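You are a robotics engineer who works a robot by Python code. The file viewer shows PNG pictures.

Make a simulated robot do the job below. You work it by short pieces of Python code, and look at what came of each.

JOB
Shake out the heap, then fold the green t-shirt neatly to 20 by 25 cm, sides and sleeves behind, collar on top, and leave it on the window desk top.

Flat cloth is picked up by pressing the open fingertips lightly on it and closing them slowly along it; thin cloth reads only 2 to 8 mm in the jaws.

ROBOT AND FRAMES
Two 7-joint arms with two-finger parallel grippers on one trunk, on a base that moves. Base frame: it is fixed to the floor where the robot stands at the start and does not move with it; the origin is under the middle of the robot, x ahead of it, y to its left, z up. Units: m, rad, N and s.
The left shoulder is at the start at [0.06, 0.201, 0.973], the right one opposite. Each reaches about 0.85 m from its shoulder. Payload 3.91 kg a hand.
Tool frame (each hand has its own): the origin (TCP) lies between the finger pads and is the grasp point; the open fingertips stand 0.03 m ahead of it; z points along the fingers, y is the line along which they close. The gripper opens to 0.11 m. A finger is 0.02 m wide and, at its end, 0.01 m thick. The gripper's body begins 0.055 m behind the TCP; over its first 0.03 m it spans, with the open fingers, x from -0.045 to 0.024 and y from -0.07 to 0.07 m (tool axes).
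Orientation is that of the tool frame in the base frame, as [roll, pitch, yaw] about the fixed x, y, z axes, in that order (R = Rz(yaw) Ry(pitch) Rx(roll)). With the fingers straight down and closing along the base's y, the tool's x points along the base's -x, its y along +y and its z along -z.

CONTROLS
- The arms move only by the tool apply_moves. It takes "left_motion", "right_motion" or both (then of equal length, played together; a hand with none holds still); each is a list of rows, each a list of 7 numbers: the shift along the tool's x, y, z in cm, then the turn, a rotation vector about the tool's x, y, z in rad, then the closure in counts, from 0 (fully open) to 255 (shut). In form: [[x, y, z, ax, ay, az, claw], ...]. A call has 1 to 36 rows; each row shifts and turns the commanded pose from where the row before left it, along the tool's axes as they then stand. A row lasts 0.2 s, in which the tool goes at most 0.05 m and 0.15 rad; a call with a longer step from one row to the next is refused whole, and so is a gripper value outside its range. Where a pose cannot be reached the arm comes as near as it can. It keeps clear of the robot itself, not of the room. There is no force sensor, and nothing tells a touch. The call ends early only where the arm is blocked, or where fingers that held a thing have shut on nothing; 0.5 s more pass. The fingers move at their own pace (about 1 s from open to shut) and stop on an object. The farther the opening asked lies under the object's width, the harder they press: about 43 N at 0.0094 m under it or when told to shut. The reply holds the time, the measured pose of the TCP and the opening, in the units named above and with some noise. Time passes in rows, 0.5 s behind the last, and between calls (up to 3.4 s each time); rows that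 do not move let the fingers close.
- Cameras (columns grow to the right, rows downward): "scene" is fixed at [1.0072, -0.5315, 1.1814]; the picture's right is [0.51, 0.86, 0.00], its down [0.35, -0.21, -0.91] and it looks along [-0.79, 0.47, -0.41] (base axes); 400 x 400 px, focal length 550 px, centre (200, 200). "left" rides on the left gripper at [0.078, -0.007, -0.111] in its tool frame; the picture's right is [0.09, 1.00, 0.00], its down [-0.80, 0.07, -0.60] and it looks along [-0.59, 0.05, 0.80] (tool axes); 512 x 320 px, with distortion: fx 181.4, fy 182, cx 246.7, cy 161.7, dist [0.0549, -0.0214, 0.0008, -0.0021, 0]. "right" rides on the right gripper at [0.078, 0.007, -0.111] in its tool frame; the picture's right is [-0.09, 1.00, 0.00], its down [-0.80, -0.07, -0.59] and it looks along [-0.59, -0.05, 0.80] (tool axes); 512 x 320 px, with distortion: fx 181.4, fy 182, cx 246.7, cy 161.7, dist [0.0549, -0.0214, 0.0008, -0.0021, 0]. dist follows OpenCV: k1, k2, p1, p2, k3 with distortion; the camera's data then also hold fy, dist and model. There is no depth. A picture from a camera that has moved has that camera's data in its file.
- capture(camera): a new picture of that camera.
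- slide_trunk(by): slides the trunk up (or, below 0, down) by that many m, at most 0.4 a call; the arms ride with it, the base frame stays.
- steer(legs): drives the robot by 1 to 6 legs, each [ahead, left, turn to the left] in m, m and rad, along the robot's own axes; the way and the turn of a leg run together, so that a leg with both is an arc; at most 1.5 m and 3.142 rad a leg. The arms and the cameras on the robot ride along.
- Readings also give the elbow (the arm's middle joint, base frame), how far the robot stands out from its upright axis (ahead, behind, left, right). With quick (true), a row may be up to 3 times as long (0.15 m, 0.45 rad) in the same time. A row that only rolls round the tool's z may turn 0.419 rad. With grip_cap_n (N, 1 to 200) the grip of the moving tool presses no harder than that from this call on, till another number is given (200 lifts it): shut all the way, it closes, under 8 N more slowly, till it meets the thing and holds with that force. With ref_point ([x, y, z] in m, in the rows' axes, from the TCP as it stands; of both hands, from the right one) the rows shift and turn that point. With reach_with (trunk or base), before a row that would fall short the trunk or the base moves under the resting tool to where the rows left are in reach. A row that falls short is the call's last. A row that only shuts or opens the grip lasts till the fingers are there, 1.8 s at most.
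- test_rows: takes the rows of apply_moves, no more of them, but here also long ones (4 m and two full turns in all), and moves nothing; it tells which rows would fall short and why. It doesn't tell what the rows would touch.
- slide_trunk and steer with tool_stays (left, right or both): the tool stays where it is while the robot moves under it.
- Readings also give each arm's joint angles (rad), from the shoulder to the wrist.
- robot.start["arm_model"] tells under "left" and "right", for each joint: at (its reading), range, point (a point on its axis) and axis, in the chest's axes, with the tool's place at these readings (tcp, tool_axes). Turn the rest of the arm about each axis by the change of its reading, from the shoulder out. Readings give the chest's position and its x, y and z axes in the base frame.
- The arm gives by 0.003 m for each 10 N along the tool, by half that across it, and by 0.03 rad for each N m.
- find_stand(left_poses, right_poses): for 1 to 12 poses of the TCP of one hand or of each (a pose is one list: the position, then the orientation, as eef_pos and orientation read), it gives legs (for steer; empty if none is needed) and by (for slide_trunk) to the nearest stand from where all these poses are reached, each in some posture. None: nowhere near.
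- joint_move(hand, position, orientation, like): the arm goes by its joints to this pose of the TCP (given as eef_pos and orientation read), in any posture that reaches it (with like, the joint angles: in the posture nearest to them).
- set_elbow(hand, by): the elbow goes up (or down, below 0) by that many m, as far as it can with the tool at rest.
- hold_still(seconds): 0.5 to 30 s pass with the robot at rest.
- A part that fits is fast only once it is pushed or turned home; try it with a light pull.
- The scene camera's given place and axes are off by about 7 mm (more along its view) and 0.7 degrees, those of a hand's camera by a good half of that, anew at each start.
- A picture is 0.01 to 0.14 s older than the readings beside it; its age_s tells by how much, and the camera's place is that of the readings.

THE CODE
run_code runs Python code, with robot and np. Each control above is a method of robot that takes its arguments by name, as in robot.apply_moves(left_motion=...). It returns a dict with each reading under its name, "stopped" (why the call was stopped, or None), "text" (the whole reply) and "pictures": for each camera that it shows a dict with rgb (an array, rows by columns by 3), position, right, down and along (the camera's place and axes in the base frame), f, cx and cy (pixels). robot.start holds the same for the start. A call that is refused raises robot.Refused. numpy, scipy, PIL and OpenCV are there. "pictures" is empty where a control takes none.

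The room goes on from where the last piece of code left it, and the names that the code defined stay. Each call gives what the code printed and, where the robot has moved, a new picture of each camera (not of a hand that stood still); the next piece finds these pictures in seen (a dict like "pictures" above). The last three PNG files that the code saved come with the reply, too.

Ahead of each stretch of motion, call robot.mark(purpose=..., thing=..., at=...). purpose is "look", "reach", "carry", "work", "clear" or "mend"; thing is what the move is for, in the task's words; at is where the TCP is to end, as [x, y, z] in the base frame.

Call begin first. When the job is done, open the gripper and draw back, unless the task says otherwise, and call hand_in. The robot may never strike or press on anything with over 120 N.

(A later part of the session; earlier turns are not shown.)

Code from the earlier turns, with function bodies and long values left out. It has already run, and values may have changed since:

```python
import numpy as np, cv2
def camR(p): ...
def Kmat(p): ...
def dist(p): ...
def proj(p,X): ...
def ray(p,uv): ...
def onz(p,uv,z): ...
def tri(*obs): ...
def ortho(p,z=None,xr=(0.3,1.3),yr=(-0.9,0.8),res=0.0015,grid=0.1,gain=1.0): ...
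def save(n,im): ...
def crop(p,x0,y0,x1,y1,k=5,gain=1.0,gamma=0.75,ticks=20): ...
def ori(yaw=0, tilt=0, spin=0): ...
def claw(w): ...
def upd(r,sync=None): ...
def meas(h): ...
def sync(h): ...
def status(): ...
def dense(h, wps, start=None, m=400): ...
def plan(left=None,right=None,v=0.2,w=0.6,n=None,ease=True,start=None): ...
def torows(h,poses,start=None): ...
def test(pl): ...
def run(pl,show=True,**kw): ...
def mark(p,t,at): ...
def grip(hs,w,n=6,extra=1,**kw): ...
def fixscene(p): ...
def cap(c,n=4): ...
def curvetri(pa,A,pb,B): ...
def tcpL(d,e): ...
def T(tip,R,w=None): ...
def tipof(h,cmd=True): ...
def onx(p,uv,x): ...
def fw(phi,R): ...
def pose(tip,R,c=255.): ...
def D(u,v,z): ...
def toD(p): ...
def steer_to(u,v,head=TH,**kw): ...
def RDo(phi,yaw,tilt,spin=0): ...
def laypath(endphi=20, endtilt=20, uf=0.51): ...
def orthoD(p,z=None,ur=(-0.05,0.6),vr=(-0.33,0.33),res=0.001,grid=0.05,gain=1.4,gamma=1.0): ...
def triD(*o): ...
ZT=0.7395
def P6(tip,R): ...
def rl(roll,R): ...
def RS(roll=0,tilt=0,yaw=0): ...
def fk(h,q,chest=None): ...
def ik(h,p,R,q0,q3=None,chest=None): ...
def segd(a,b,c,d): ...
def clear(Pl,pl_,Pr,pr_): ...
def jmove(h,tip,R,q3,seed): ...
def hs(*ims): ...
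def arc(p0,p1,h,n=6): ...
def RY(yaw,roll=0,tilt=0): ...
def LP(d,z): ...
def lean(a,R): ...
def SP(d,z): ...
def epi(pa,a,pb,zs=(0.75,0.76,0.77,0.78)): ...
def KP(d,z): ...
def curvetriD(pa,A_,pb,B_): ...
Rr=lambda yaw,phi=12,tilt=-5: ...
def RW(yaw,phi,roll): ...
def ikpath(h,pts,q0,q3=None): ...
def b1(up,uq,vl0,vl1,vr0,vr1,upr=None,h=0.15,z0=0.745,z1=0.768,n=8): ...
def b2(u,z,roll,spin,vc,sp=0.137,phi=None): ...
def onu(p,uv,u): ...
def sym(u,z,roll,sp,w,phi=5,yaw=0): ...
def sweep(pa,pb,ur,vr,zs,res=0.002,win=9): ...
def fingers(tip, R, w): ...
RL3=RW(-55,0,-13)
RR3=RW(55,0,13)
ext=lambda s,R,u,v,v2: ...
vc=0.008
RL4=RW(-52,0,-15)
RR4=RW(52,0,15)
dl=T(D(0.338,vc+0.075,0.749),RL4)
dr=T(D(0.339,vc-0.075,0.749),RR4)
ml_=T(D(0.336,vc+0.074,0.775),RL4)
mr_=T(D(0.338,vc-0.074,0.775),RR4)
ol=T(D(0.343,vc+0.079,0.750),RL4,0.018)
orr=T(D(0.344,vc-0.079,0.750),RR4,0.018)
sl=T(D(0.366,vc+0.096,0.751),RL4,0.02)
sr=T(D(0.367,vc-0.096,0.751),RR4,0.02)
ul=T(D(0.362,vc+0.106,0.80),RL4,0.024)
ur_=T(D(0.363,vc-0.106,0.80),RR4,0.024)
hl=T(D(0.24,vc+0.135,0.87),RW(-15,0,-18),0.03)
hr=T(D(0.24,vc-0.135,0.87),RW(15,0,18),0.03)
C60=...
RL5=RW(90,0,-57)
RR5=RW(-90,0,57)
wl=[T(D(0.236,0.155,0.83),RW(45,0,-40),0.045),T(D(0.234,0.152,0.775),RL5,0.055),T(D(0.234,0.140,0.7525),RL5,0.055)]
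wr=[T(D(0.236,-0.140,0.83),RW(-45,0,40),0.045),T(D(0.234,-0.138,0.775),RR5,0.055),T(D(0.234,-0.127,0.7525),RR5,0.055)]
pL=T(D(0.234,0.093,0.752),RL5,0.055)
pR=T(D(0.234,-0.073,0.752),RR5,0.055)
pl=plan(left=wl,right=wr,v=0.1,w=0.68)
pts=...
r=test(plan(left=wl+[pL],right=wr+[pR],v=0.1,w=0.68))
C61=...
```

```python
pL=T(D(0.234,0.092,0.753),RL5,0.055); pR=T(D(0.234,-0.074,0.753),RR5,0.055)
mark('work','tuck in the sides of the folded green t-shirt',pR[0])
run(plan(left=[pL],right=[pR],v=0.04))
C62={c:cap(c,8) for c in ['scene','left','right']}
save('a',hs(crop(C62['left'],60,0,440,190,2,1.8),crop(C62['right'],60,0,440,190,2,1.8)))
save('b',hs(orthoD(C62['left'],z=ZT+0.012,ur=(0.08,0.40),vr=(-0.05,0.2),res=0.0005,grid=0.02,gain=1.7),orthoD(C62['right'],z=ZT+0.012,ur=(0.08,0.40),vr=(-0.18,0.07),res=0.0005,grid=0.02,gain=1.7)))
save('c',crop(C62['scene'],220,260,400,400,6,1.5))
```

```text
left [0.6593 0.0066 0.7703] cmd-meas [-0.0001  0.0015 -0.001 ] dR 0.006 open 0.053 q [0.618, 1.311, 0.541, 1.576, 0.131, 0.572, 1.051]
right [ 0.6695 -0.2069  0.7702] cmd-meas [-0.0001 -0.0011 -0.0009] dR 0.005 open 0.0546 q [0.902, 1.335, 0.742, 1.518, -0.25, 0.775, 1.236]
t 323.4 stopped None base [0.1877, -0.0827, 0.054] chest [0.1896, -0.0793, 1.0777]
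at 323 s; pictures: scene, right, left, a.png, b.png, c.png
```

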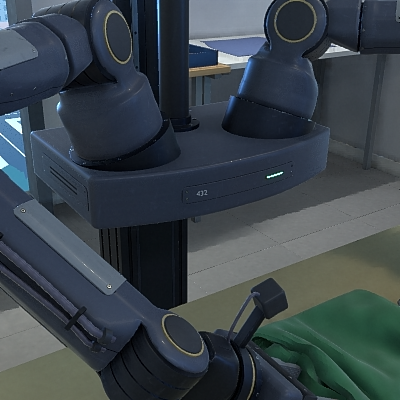

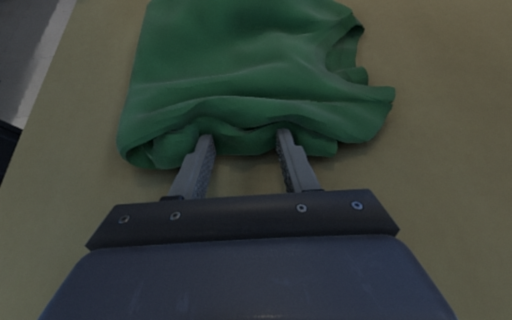

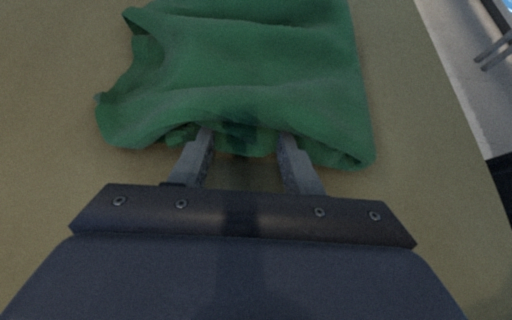

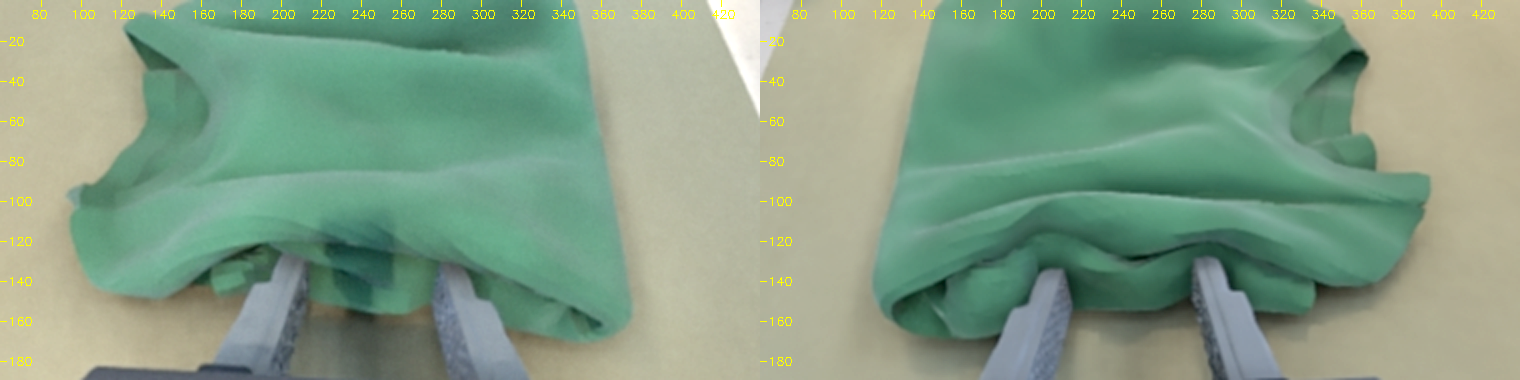

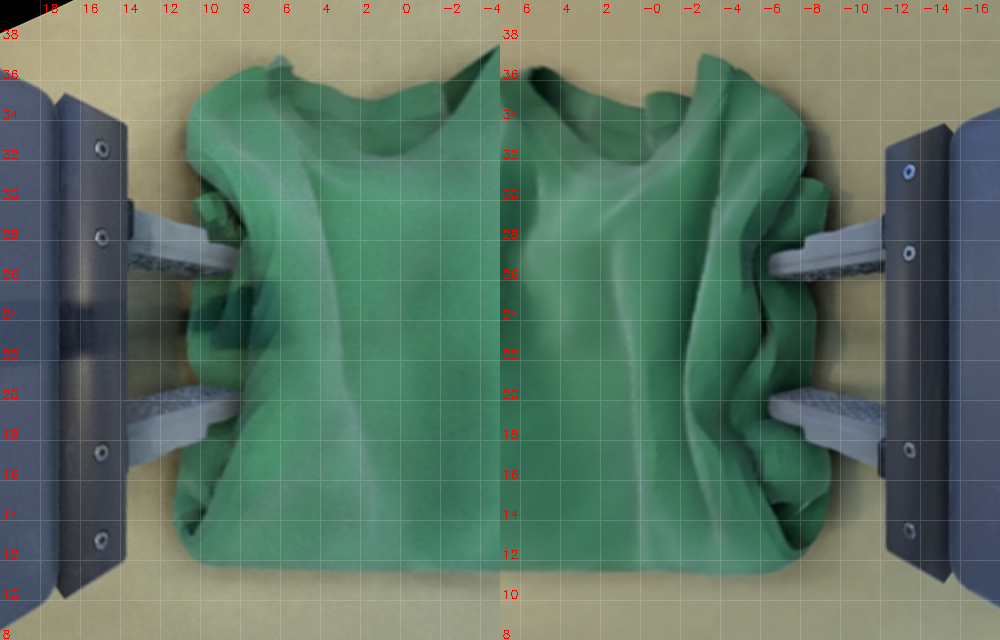

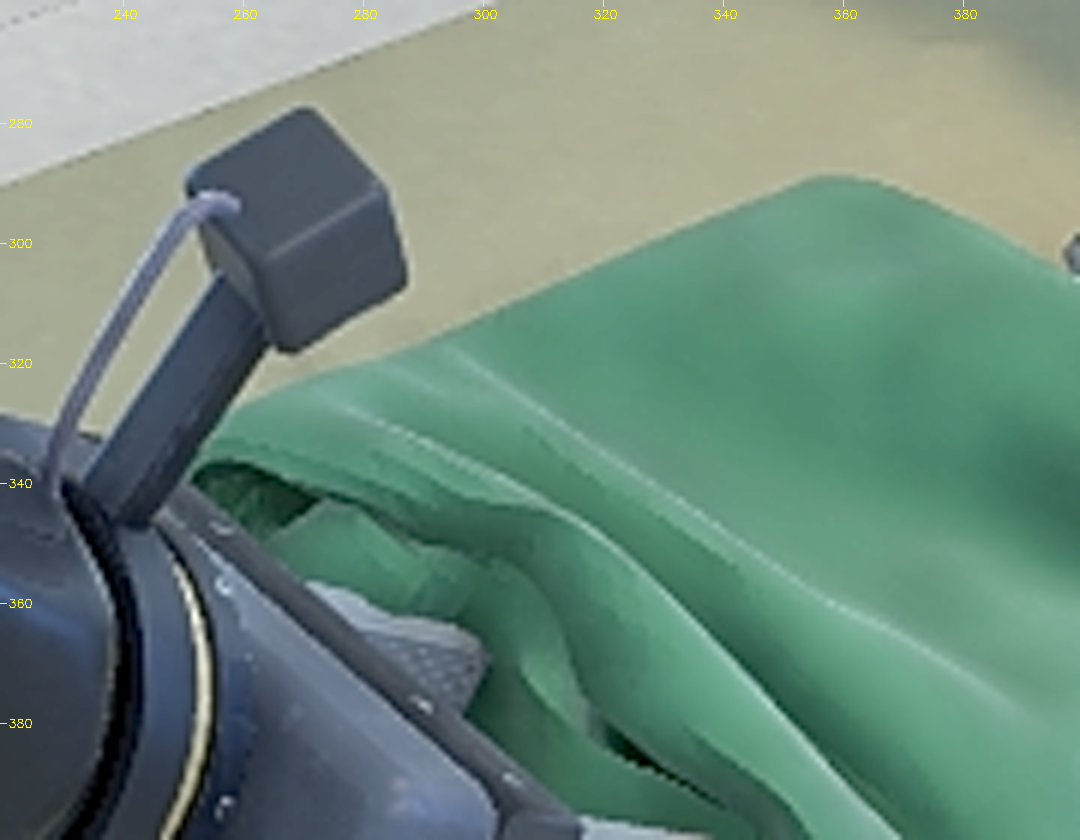

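```python
wl=[T(D(0.234,0.115,0.758),RL5),T(D(0.234,0.148,0.775),RL5)]
wr=[T(D(0.234,-0.097,0.758),RR5),T(D(0.234,-0.130,0.775),RR5)]
mark('clear','sides of the folded green t-shirt',wr[-1][0])
run(plan(left=wl,right=wr,v=0.06))
C63={c:cap(c,8) for c in ['scene','left','right']}
save('a',hs(crop(C63['left'],60,0,440,190,2,1.8),crop(C63['right'],60,0,440,190,2,1.8)))
save('b',hs(orthoD(C63['left'],z=ZT+0.012,ur=(0.08,0.40),vr=(-0.1,0.18),res=0.0005,grid=0.02,gain=1.7),orthoD(C63['right'],z=ZT+0.012,ur=(0.08,0.40),vr=(-0.16,0.12),res=0.0005,grid=0.02,gain=1.7)))
save('c',crop(C63['scene'],220,260,400,400,6,1.5))
```

```text
left [0.657  0.0631 0.7917] cmd-meas [-0.0004  0.0009 -0.0004] dR 0.006 open 0.053 q [0.703, 1.21, 0.534, 1.58, 0.134, 0.702, 1.026]
right [ 0.6725 -0.2635  0.7923] cmd-meas [-0.0005 -0.0005 -0.001 ] dR 0.005 open 0.0546 q [0.977, 1.257, 0.759, 1.477, -0.215, 0.92, 1.187]
t 325.3 stopped None base [0.1877, -0.0827, 0.054] chest [0.1895, -0.0792, 1.0777]
at 325 s; pictures: scene, right, left, a.png, b.png, c.png
```

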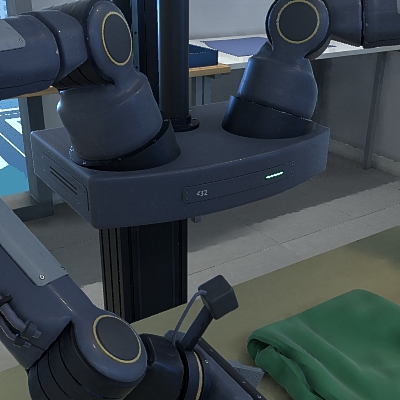

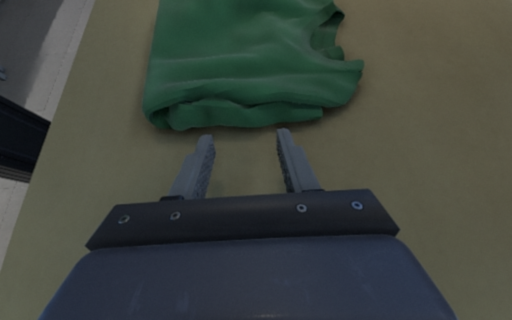

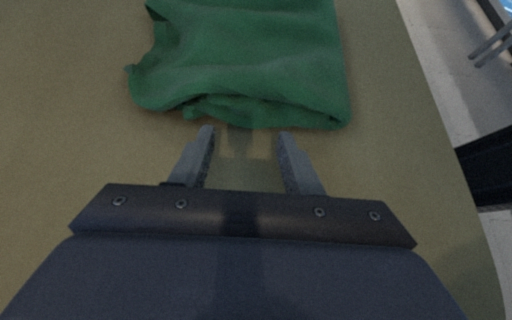

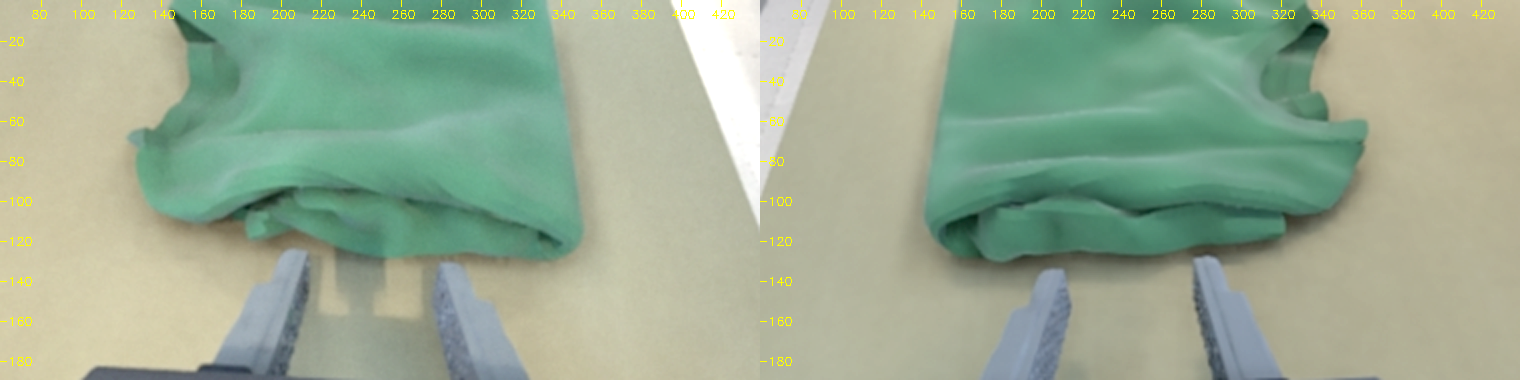

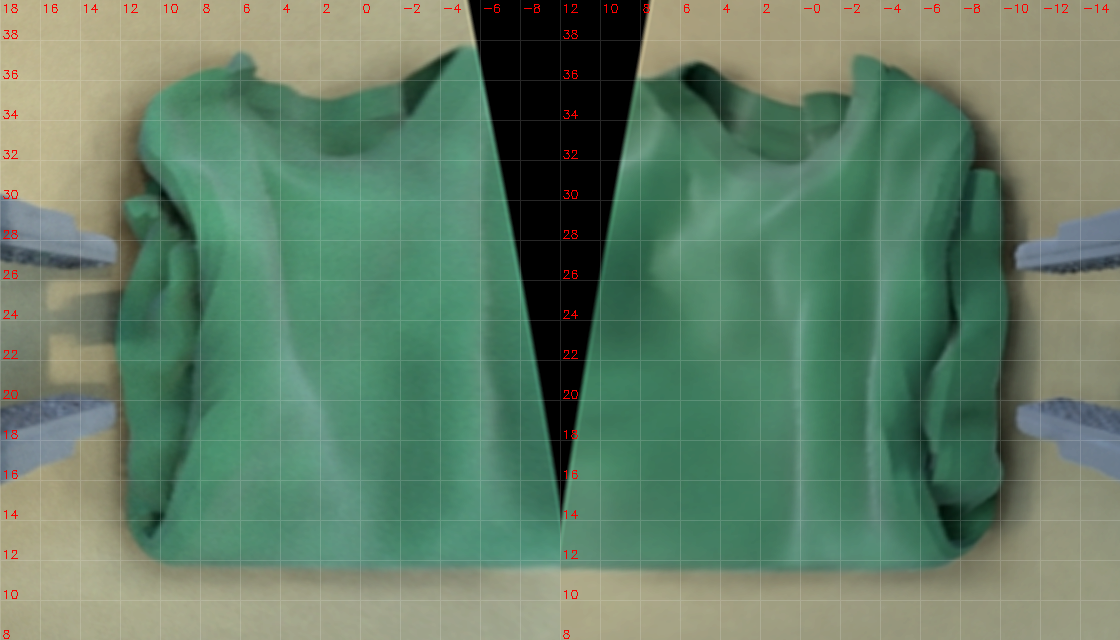

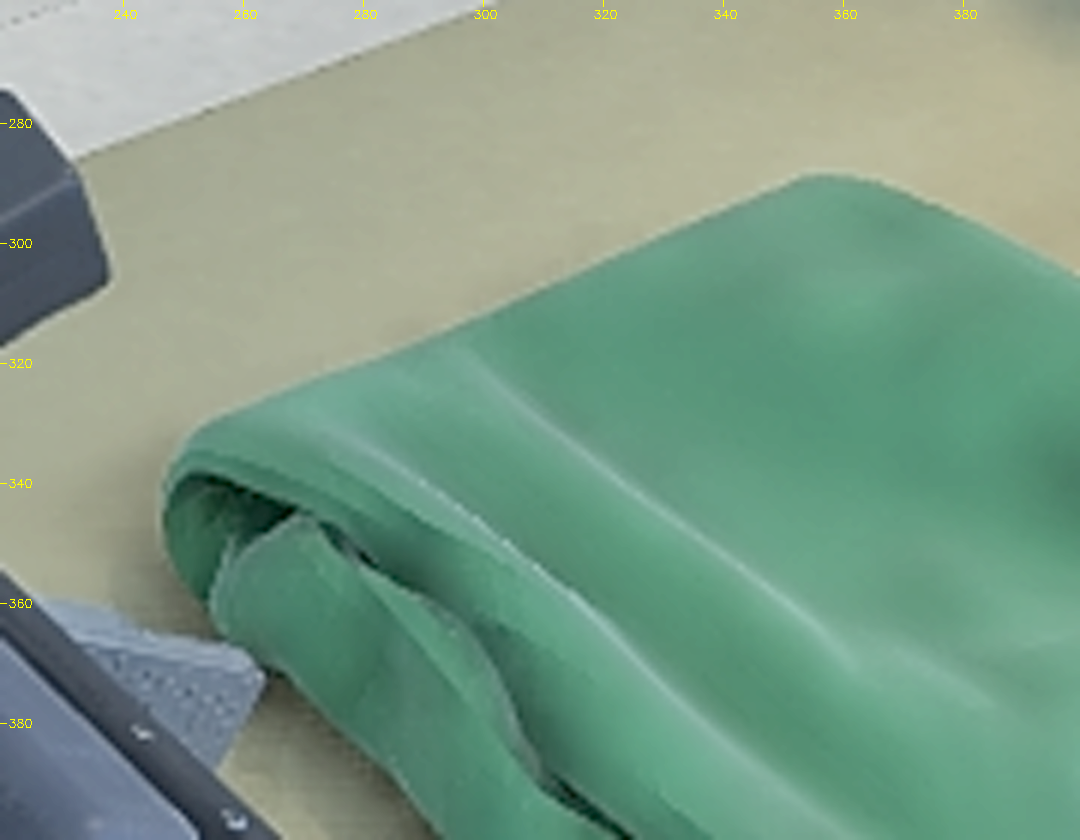

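```python
def hmap(pa,pb,ur=(0.10,0.38),vr=(-0.13,0.15),thr=0.7):
    Z,Cc=sweep(pa,pb,ur,vr,np.arange(0.736,0.81,0.002))
    us=np.arange(ur[1],ur[0],-0.002); vs=np.arange(vr[1],vr[0],-0.002)
    print('     '+' '.join(f'{v*100:4.0f}' for v in vs[5::10]))
    for i in range(5,len(us),10): print(f'{us[i]*100:4.0f} '+' '.join((f'{(Z[i,j]-ZT)*100:4.1f}' if Cc[i,j]>thr else '   .') for j in range(5,len(vs),10)))
hmap(C60['left'],C60['right']); hmap(C63['left'],C63['right'])
save('a',crop(C63['right'],130,50,380,145,6,2.0))
save('b',crop(C63['left'],115,50,365,145,6,2.0))
for c in('left','right'): print(toD(C63[c]['position']),toD(C61[c]['position']))
```

```text
14   12   10    8    6    4    2   -0   -2   -4   -6   -8  -10  -12
  37    .    .    .  1.4  0.8  0.6    .    .    .    .  3.2    .    .    .
  35    . -0.4    .  1.6  0.8    .    .    .    .    .    .    .    .    .
  33    .    .    .    .    .    .    .  1.8    .    .    .    .    .    .
  31  0.0    .    .    .    .    .  2.2  1.8    .    .    .    .    .    .
  29    .    .    .  5.4    .  3.6  3.4  2.8    .    .  4.4    .    .  0.8
  27  1.6    .    .    .    .    .  3.2  2.8  2.8    .    .    .    .  0.8
  25  1.4    .    .    .    .  6.0  2.2  2.4  3.0    .    .    .    .  0.8
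  23  1.4    .    .    .    .  6.0    .    .    .  3.0 -0.2    .    .    .
  21  1.2    .    .    .  2.6  2.6    .    . -0.2  3.0    .    .    .    .
  19  1.4    .    .    .    .    .    .    .  2.8  3.0    .  3.4    .  2.0
  17    .    .    .    .    .    .    .  2.4  3.0    .    .    .    .    .
  15    .    .    .    .    .    .  2.6  5.0    .    .    .    .    .    .
  13    .    .    .    .    .    .    .    .    .    .    .    .    .    .
  11    .    .    .    .    .    .    .    .    .    .    .    .    .    .
       14   12   10    8    6    4    2   -0   -2   -4   -6   -8  -10  -12
  37    .    .    .    .  0.8  0.8  0.8  0.6    .    .    .    .    .    .
  35    .    .    .    .    .  0.8    .    .    .    .    .    .    .    .
  33    .    .    .    .    .    .    .    .    .    .    .    .    .    .
  31    .    .    .    .    .    .  1.4    .    .    .    .    .    .    .
  29    .    .    .    .    .    .  2.4    .    .    .    .    .    .    .
  27    .    .    .    .    .    .    .    .    .    .    .    .    .    .
  25    .    .    .    .    .    .    .    .    .    .    .    .    .    .
  23    .    .    .    .    .    .    .    .    .    .    .    .    .    .
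  21    .    .    .    .    .    .    .    .  3.8    .    .    .    .    .
  19    .    .    .    .    .    .    .    .    .    .    .    .    .    .
  17    .    .    .  2.2    .    .    .    .    .    .    .    .    .    .
  15    .    .    .    .    .    .    .    .    .  1.6    .    .    .    .
  13    .    .    .    .  1.4    .    .    .  2.6    .    .    .    .    .
  11    .    .    .  0.8  1.2  1.0  3.4  2.8  2.6  1.4    .    .    .    .
[0.2402 0.2231 0.9176] [0.2395 0.215  0.8953]
[ 0.2413 -0.2057  0.9193] [ 0.2412 -0.2028  0.8959]
at 325 s; pictures: a.png, b.png
```

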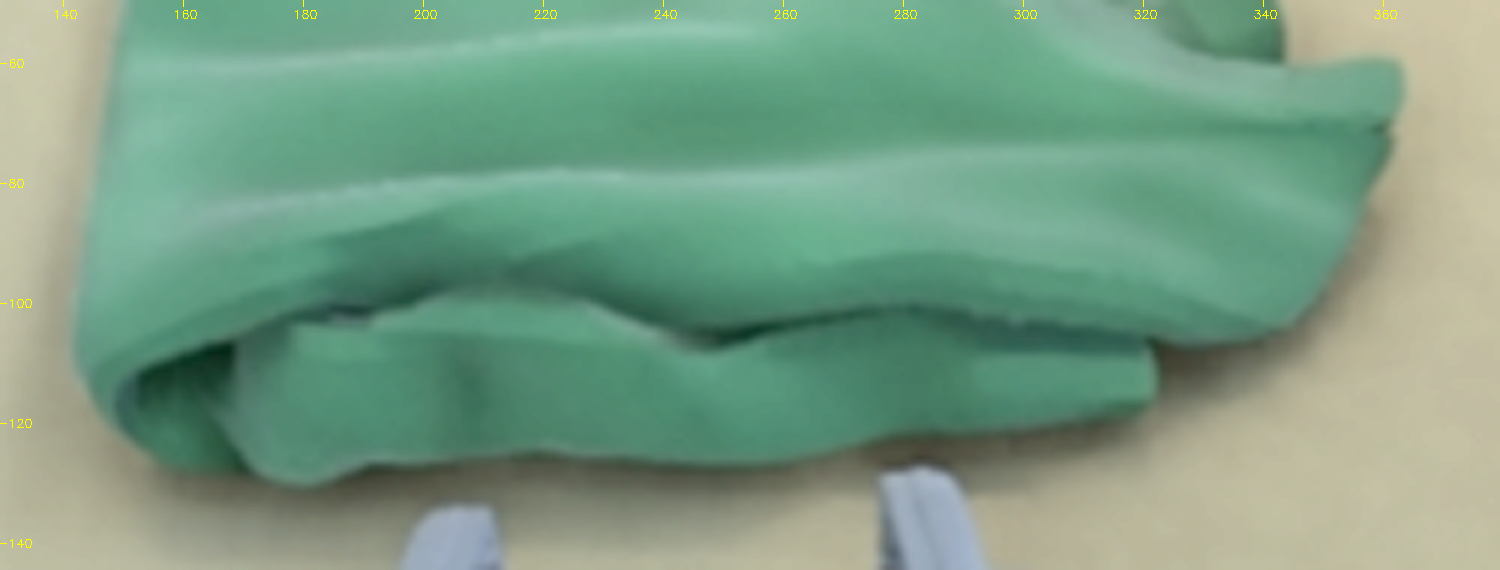

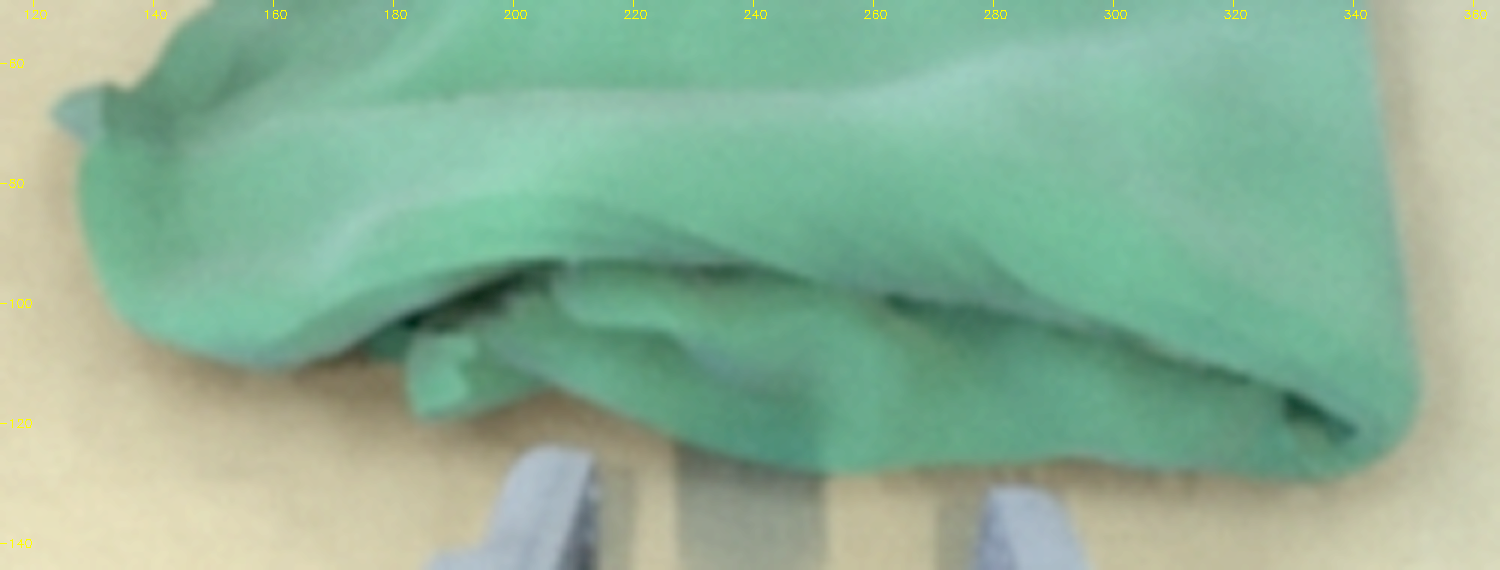

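```python
um=0.226
wl=[T(D(um+0.003,0.138,0.757),RL5,0.035),T(D(um,0.126,0.7492),RL5,0.03),T(D(um,0.089,0.7492),RL5,0.03)]
wr=[T(D(um+0.003,-0.120,0.757),RR5,0.035),T(D(um,-0.108,0.7492),RR5,0.03),T(D(um,-0.071,0.7492),RR5,0.03)]
sl=T(D(um,0.094,0.7495),RL5,0.108); sr=T(D(um,-0.076,0.7495),RR5,0.108)
r=test(plan(left=wl+[sl],right=wr+[sr],v=0.05))
if 'every row' in r['text']:
    mark('work','tuck in the sides of the folded green t-shirt',sr[0])
    p1=plan(left=wl,right=wr,v=0.045)
    p2=plan(left=[sl],right=[sr],n=7,ease=False,start={h:p1[h][-1] for h in p1})
    run({h:p1[h]+p2[h] for h in p1})
    C64={c:cap(c,8) for c in ['scene','left','right']}
    save('a',hs(crop(C64['left'],60,0,440,190,2,1.8),crop(C64['right'],60,0,440,190,2,1.8)))
    save('b',hs(orthoD(C64['left'],z=ZT+0.012,ur=(0.08,0.40),vr=(-0.05,0.2),res=0.0005,grid=0.02,gain=1.7),orthoD(C64['right'],z=ZT+0.012,ur=(0.08,0.40),vr=(-0.18,0.07),res=0.0005,grid=0.02,gain=1.7)))
    save('c',crop(C64['scene'],220,260,400,400,6,1.5))
```

```text
every row is in reach
left [0.6518 0.0081 0.7658] cmd-meas [-0.0007  0.0016  0.    ] dR 0.003 open 0.1072 q [0.627, 1.319, 0.524, 1.587, 0.152, 0.565, 1.018]
right [ 0.6621 -0.2094  0.7664] cmd-meas [-0.0006 -0.001  -0.0006] dR 0.002 open 0.1076 q [0.916, 1.342, 0.73, 1.529, -0.248, 0.768, 1.218]
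t 339.2 stopped None base [0.1877, -0.0827, 0.054] chest [0.1895, -0.0793, 1.081]
at 339 s; pictures: scene, right, left, a.png, b.png, c.png
```

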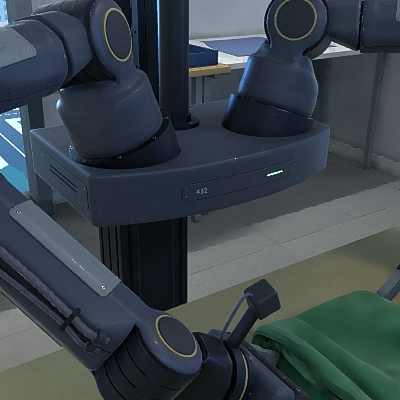

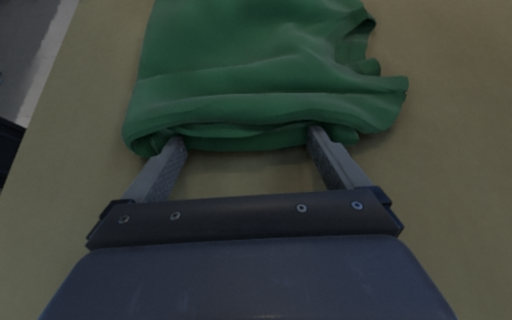

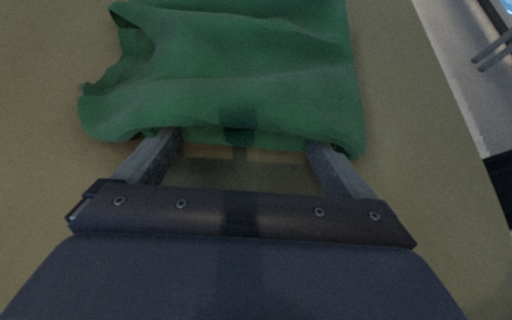

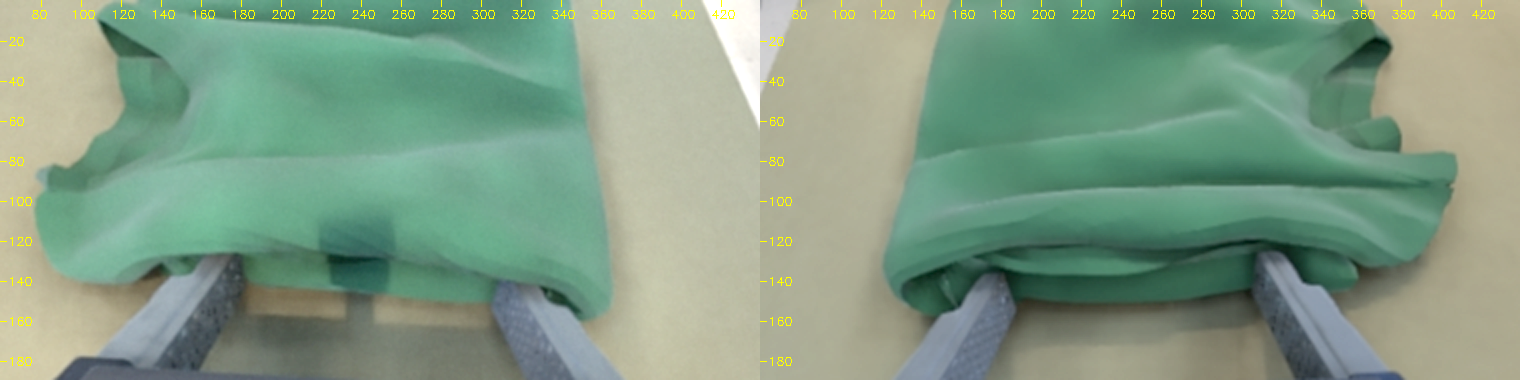

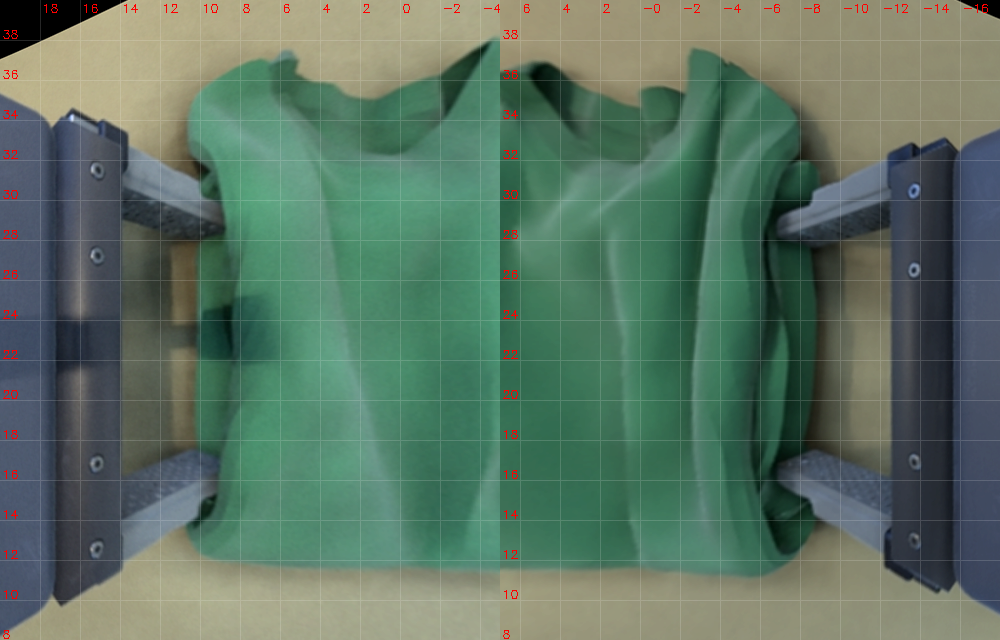

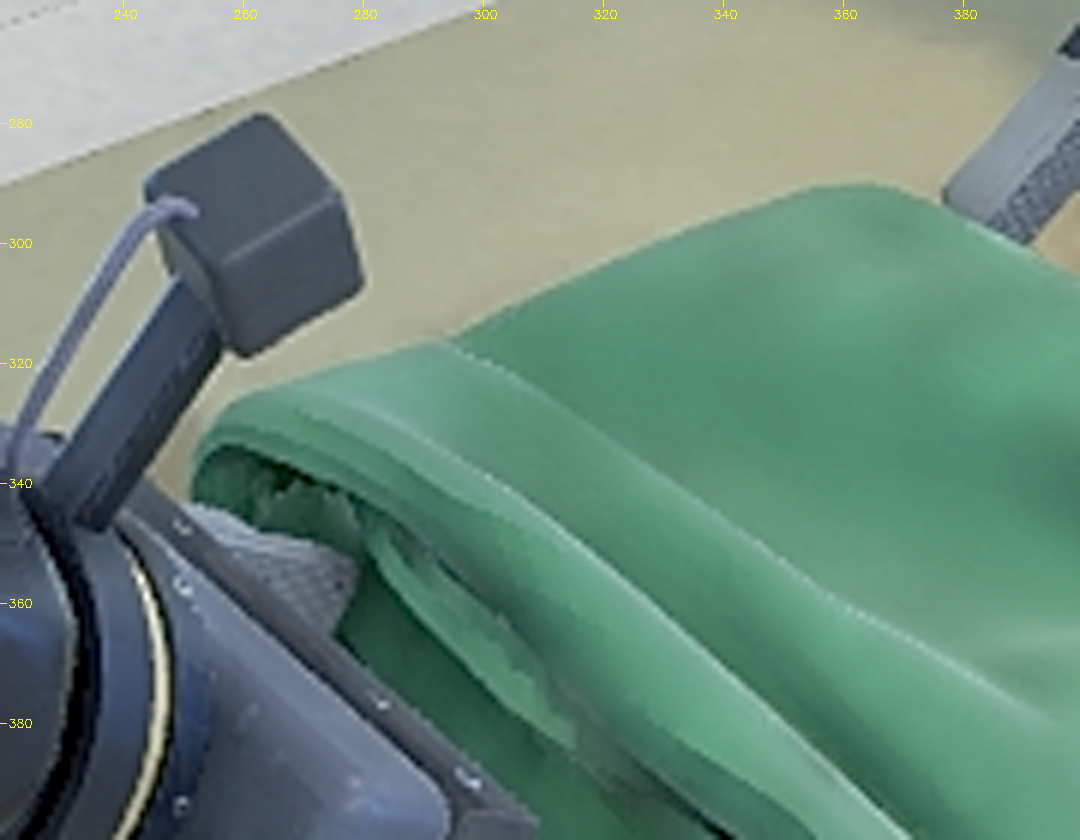

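```python
wl=[T(D(um,0.125,0.753),RL5,0.108),T(D(um-0.003,0.150,0.79),RW(90,0,-54),0.108),T(D(0.215,0.19,0.91),RW(90,0,-42),0.11)]
wr=[T(D(um,-0.107,0.753),RR5,0.108),T(D(um-0.003,-0.132,0.79),RW(-90,0,54),0.108),T(D(0.215,-0.172,0.91),RW(-90,0,42),0.11)]
r=test(plan(left=wl,right=wr,v=0.12))
if 'every row' in r['text']:
    mark('clear','folded green t-shirt',wr[-1][0])
    p1=plan(left=wl[:1],right=wr[:1],n=4,ease=False)
    p2=plan(left=wl[1:],right=wr[1:],v=0.15,start={h:p1[h][-1] for h in p1})
    run({h:p1[h]+p2[h] for h in p1})
    C65={c:cap(c,8) for c in ['scene','left','right']}
    save('a',hs(crop(C65['left'],130,0,360,170,3.5,1.8),crop(C65['right'],140,0,370,170,3.5,1.8)))
    save('b',hs(orthoD(C65['left'],z=ZT+0.012,ur=(0.08,0.40),vr=(-0.14,0.16),res=0.0005,grid=0.02,gain=1.7),orthoD(C65['right'],z=ZT+0.012,ur=(0.08,0.40),vr=(-0.14,0.16),res=0.0005,grid=0.02,gain=1.7)))
    save('c',crop(C65['scene'],220,260,400,400,6,1.5))
    for c in('left','right'): print(toD(C65[c]['position']))
    hmap(C65['left'],C65['right'])
```

```text
every row is in reach
left [0.6359 0.0999 0.9327] cmd-meas [-0.      0.0001 -0.0004] dR 0.003 open 0.1072 q [0.555, 0.667, 0.475, 1.794, 0.127, 0.803, 1.312]
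right [ 0.655  -0.3012  0.9323] cmd-meas [-0.0002 -0.0005 -0.    ] dR 0.005 open 0.1076 q [0.962, 0.759, 0.822, 1.686, -0.185, 0.997, 1.412]
t 342.5 stopped None base [0.1877, -0.0827, 0.054] chest [0.1892, -0.0793, 1.0726]
[0.2213 0.2262 1.0674]
[ 0.2222 -0.2085  1.068 ]
       14   12   10    8    6    4    2   -0   -2   -4   -6   -8  -10  -12
  37    .    .    .    .  0.6  0.8  1.2    .    .    .    .    .    .    .
  35    .    .    .    .  0.4  0.8    .    .    .    .    .    .    .    .
  33    .    .    .    .    .    .  1.4  1.2    .    .    .    .    .    .
  31    .    .    .    .    .    .  1.6    .    .  2.2    .    .    .    .
  29    .  2.6  2.6  2.6  2.6  2.4  2.6  2.4  2.4  2.4    .    .    .    .
  27    .  2.8  2.8  3.0  3.0  2.8  2.4  2.6  2.6  2.6  3.2    .    .    .
  25    .  3.0  3.2  3.2  3.2    .  2.2  2.6  2.8  2.6  3.4    .    .    .
  23    .  3.4  3.4  3.4    .    .  0.8    .  3.0  2.8    .    .    .    .
  21    .  3.4  3.4    .    .  3.0  1.0    .  3.0  0.0  0.2    .  2.6    .
  19    .  3.4  3.4  3.6  3.4  3.0  1.6    .  3.0  0.2  0.4    .    .    .
  17    .  3.4  3.4  3.4    .    .    .    .  3.0  0.0    .    .    .    .
  15    .    .    .    .  2.8    .  2.0    .    .  3.6    .    .  4.0    .
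  13    .    .    .    .    .    .    .  5.0  2.4  2.2    .    .    .    .
  11    .    .  0.4  1.8  2.4  2.2  3.2  3.6  3.8  1.4  1.2    .    .  0.0
at 343 s; pictures: scene, right, left, a.png, b.png, c.png
```

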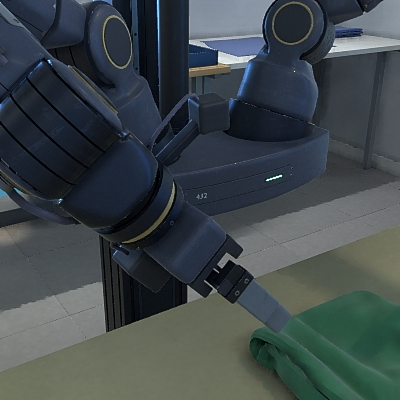

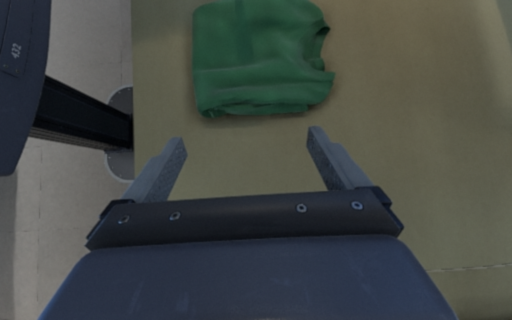

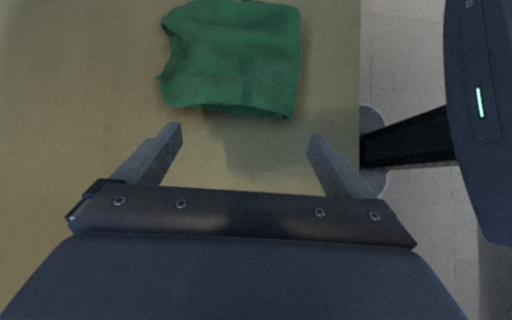

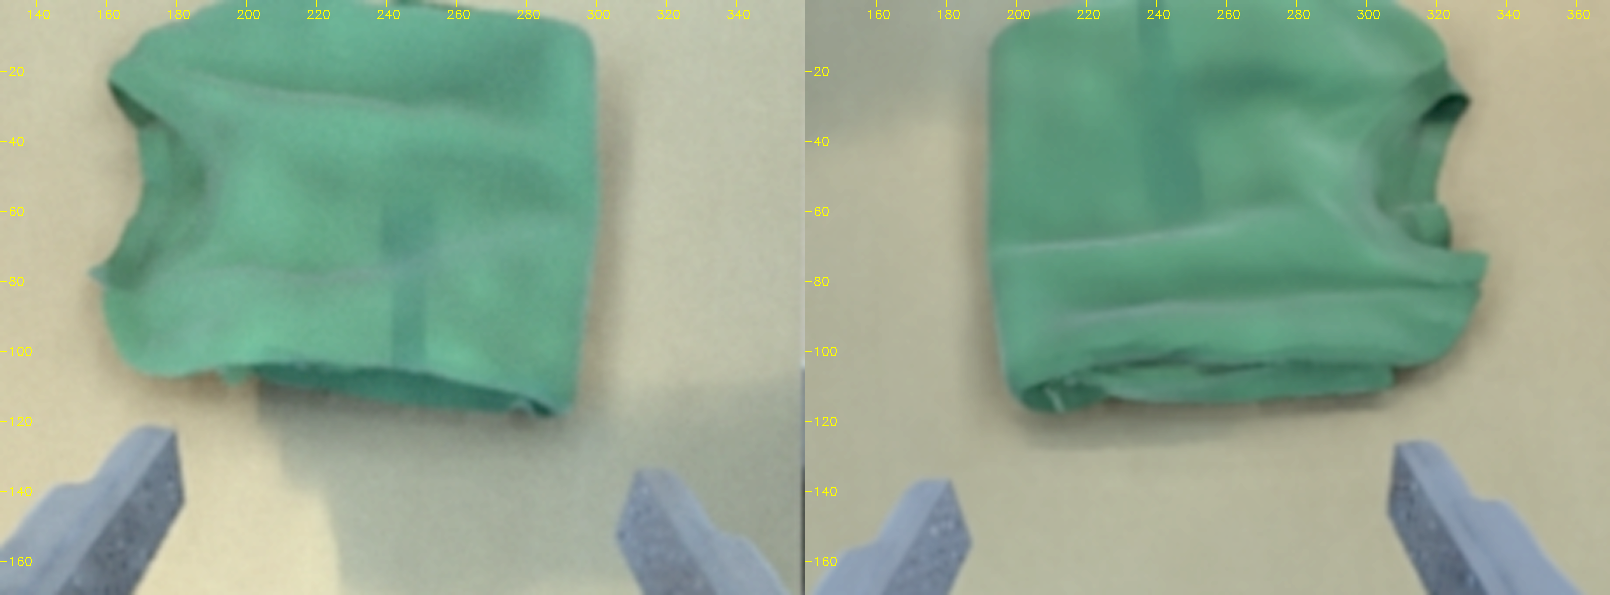

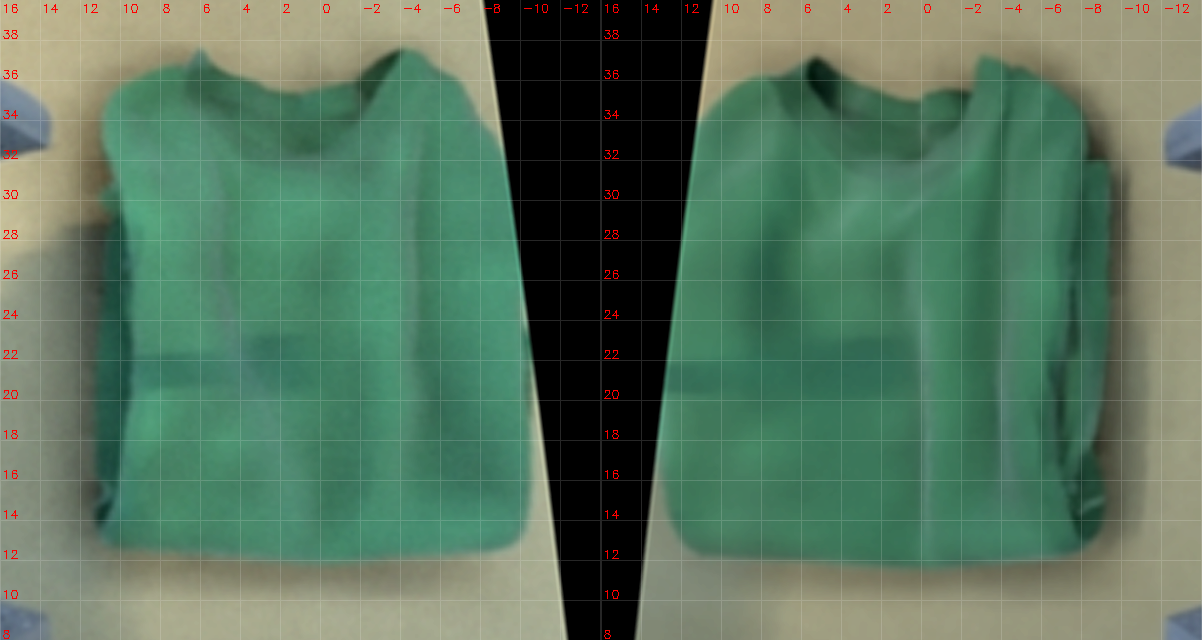

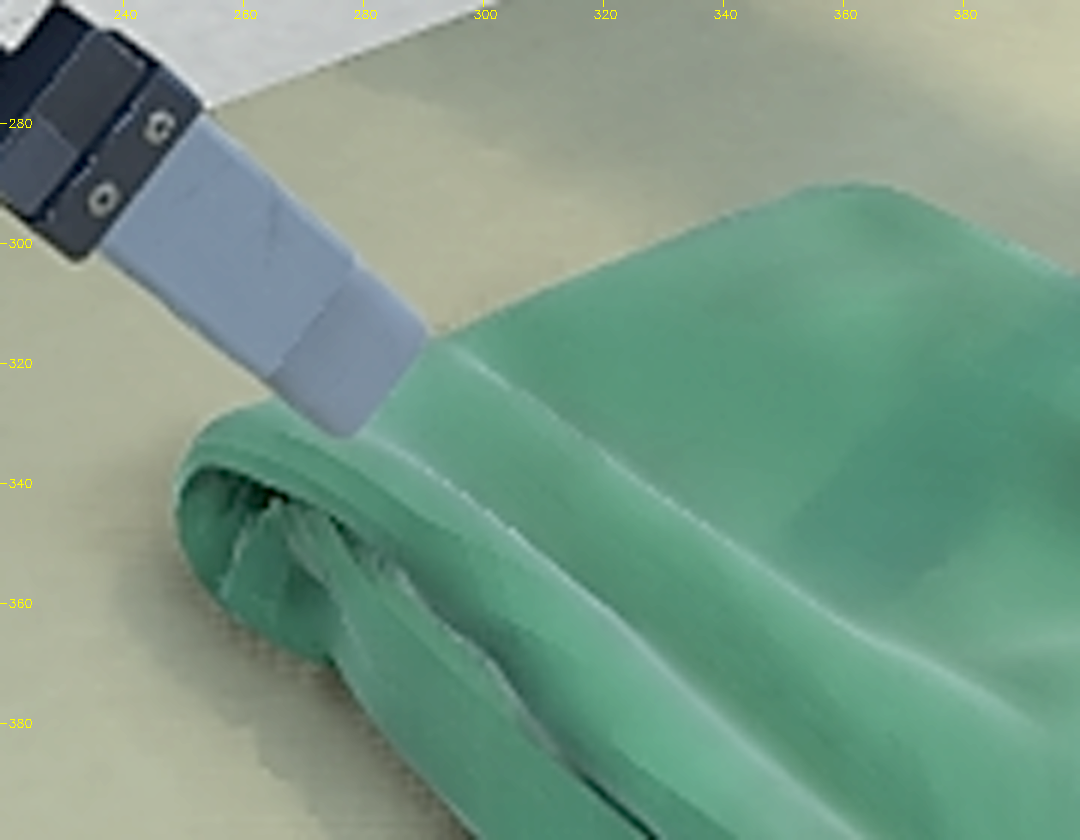

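```python
C66={c:cap(c,8) for c in ['scene','left','right']}
res=0.0005; ur=(0.08,0.40); vr=(-0.14,0.16)
M={}
for c in('left','right'):
    im=orthoD(C66[c],z=ZT+0.012,ur=ur,vr=vr,res=res,grid=0,gain=1.0).astype(float)
    M[c]=(im[...,1]>1.45*im[...,0])&(im[...,1]>12)
vs=np.arange(vr[1],vr[0],-res); us=np.arange(ur[1],ur[0],-res)
# each half from the camera on its own side
mask=np.where(vs[None,:]>0.01,M['left'],M['right']).astype(np.uint8)
mask=cv2.morphologyEx(mask,cv2.MORPH_CLOSE,np.ones((9,9),np.uint8))
cnt=max(cv2.findContours(mask,cv2.RETR_EXTERNAL,cv2.CHAIN_APPROX_NONE)[0],key=cv2.contourArea)
(cx,cy),(a,b),ang=cv2.minAreaRect(cnt)
print('rect cm',round(a*res*100,1),round(b*res*100,1),'angle',round(ang,1),'fill',round(cv2.contourArea(cnt)/(a*b),2),'centre',us[int(cy)].round(3),vs[int(cx)].round(3))
A=orthoD(C66['left'],z=ZT+0.012,ur=ur,vr=vr,res=res,grid=0,gain=1.7); B=orthoD(C66['right'],z=ZT+0.012,ur=ur,vr=vr,res=res,grid=0,gain=1.7)
im=np.ascontiguousarray(np.where((vs>0.01)[None,:,None],A,B)); cv2.polylines(im,[cv2.boxPoints(((cx,cy),(a,b),ang)).astype(np.int32)],True,(255,0,0),1)
save('a',im)
print('change since last picture',np.abs(C66['scene']['rgb'][280:400,240:400].astype(float)-C65['scene']['rgb'][280:400,240:400]).mean().round(2))
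status()
```

```text
rect cm 20.5 25.4 angle 1.6 fill 0.89 centre 0.245 0.009
change since last picture 0.27
left [0.6359 0.0999 0.9327] cmd-meas [-0.      0.0001 -0.0004] dR 0.003 open 0.1072 q [0.555, 0.667, 0.475, 1.794, 0.127, 0.803, 1.312]
right [ 0.655  -0.3012  0.9323] cmd-meas [-0.0002 -0.0005 -0.    ] dR 0.005 open 0.1076 q [0.962, 0.759, 0.822, 1.686, -0.185, 0.997, 1.412]
t 342.5 stopped None base [0.1877, -0.0827, 0.054] chest [0.1892, -0.0793, 1.0726]
at 343 s; pictures: a.png
```

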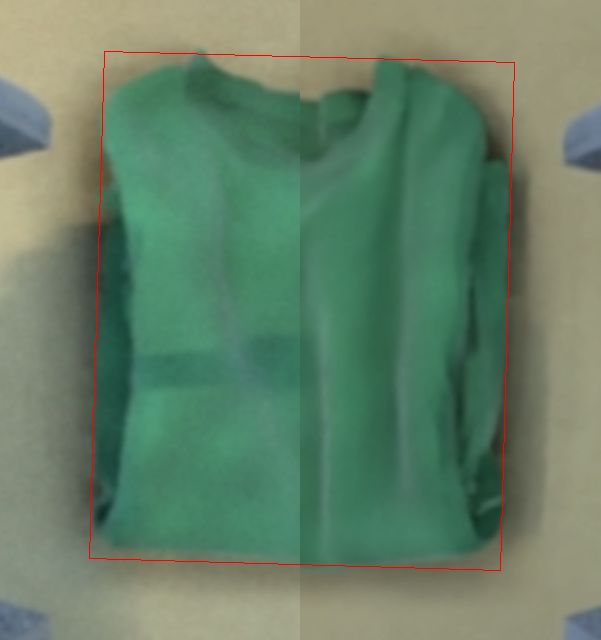

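Request:
hand_in()

```text
Handed in.
```

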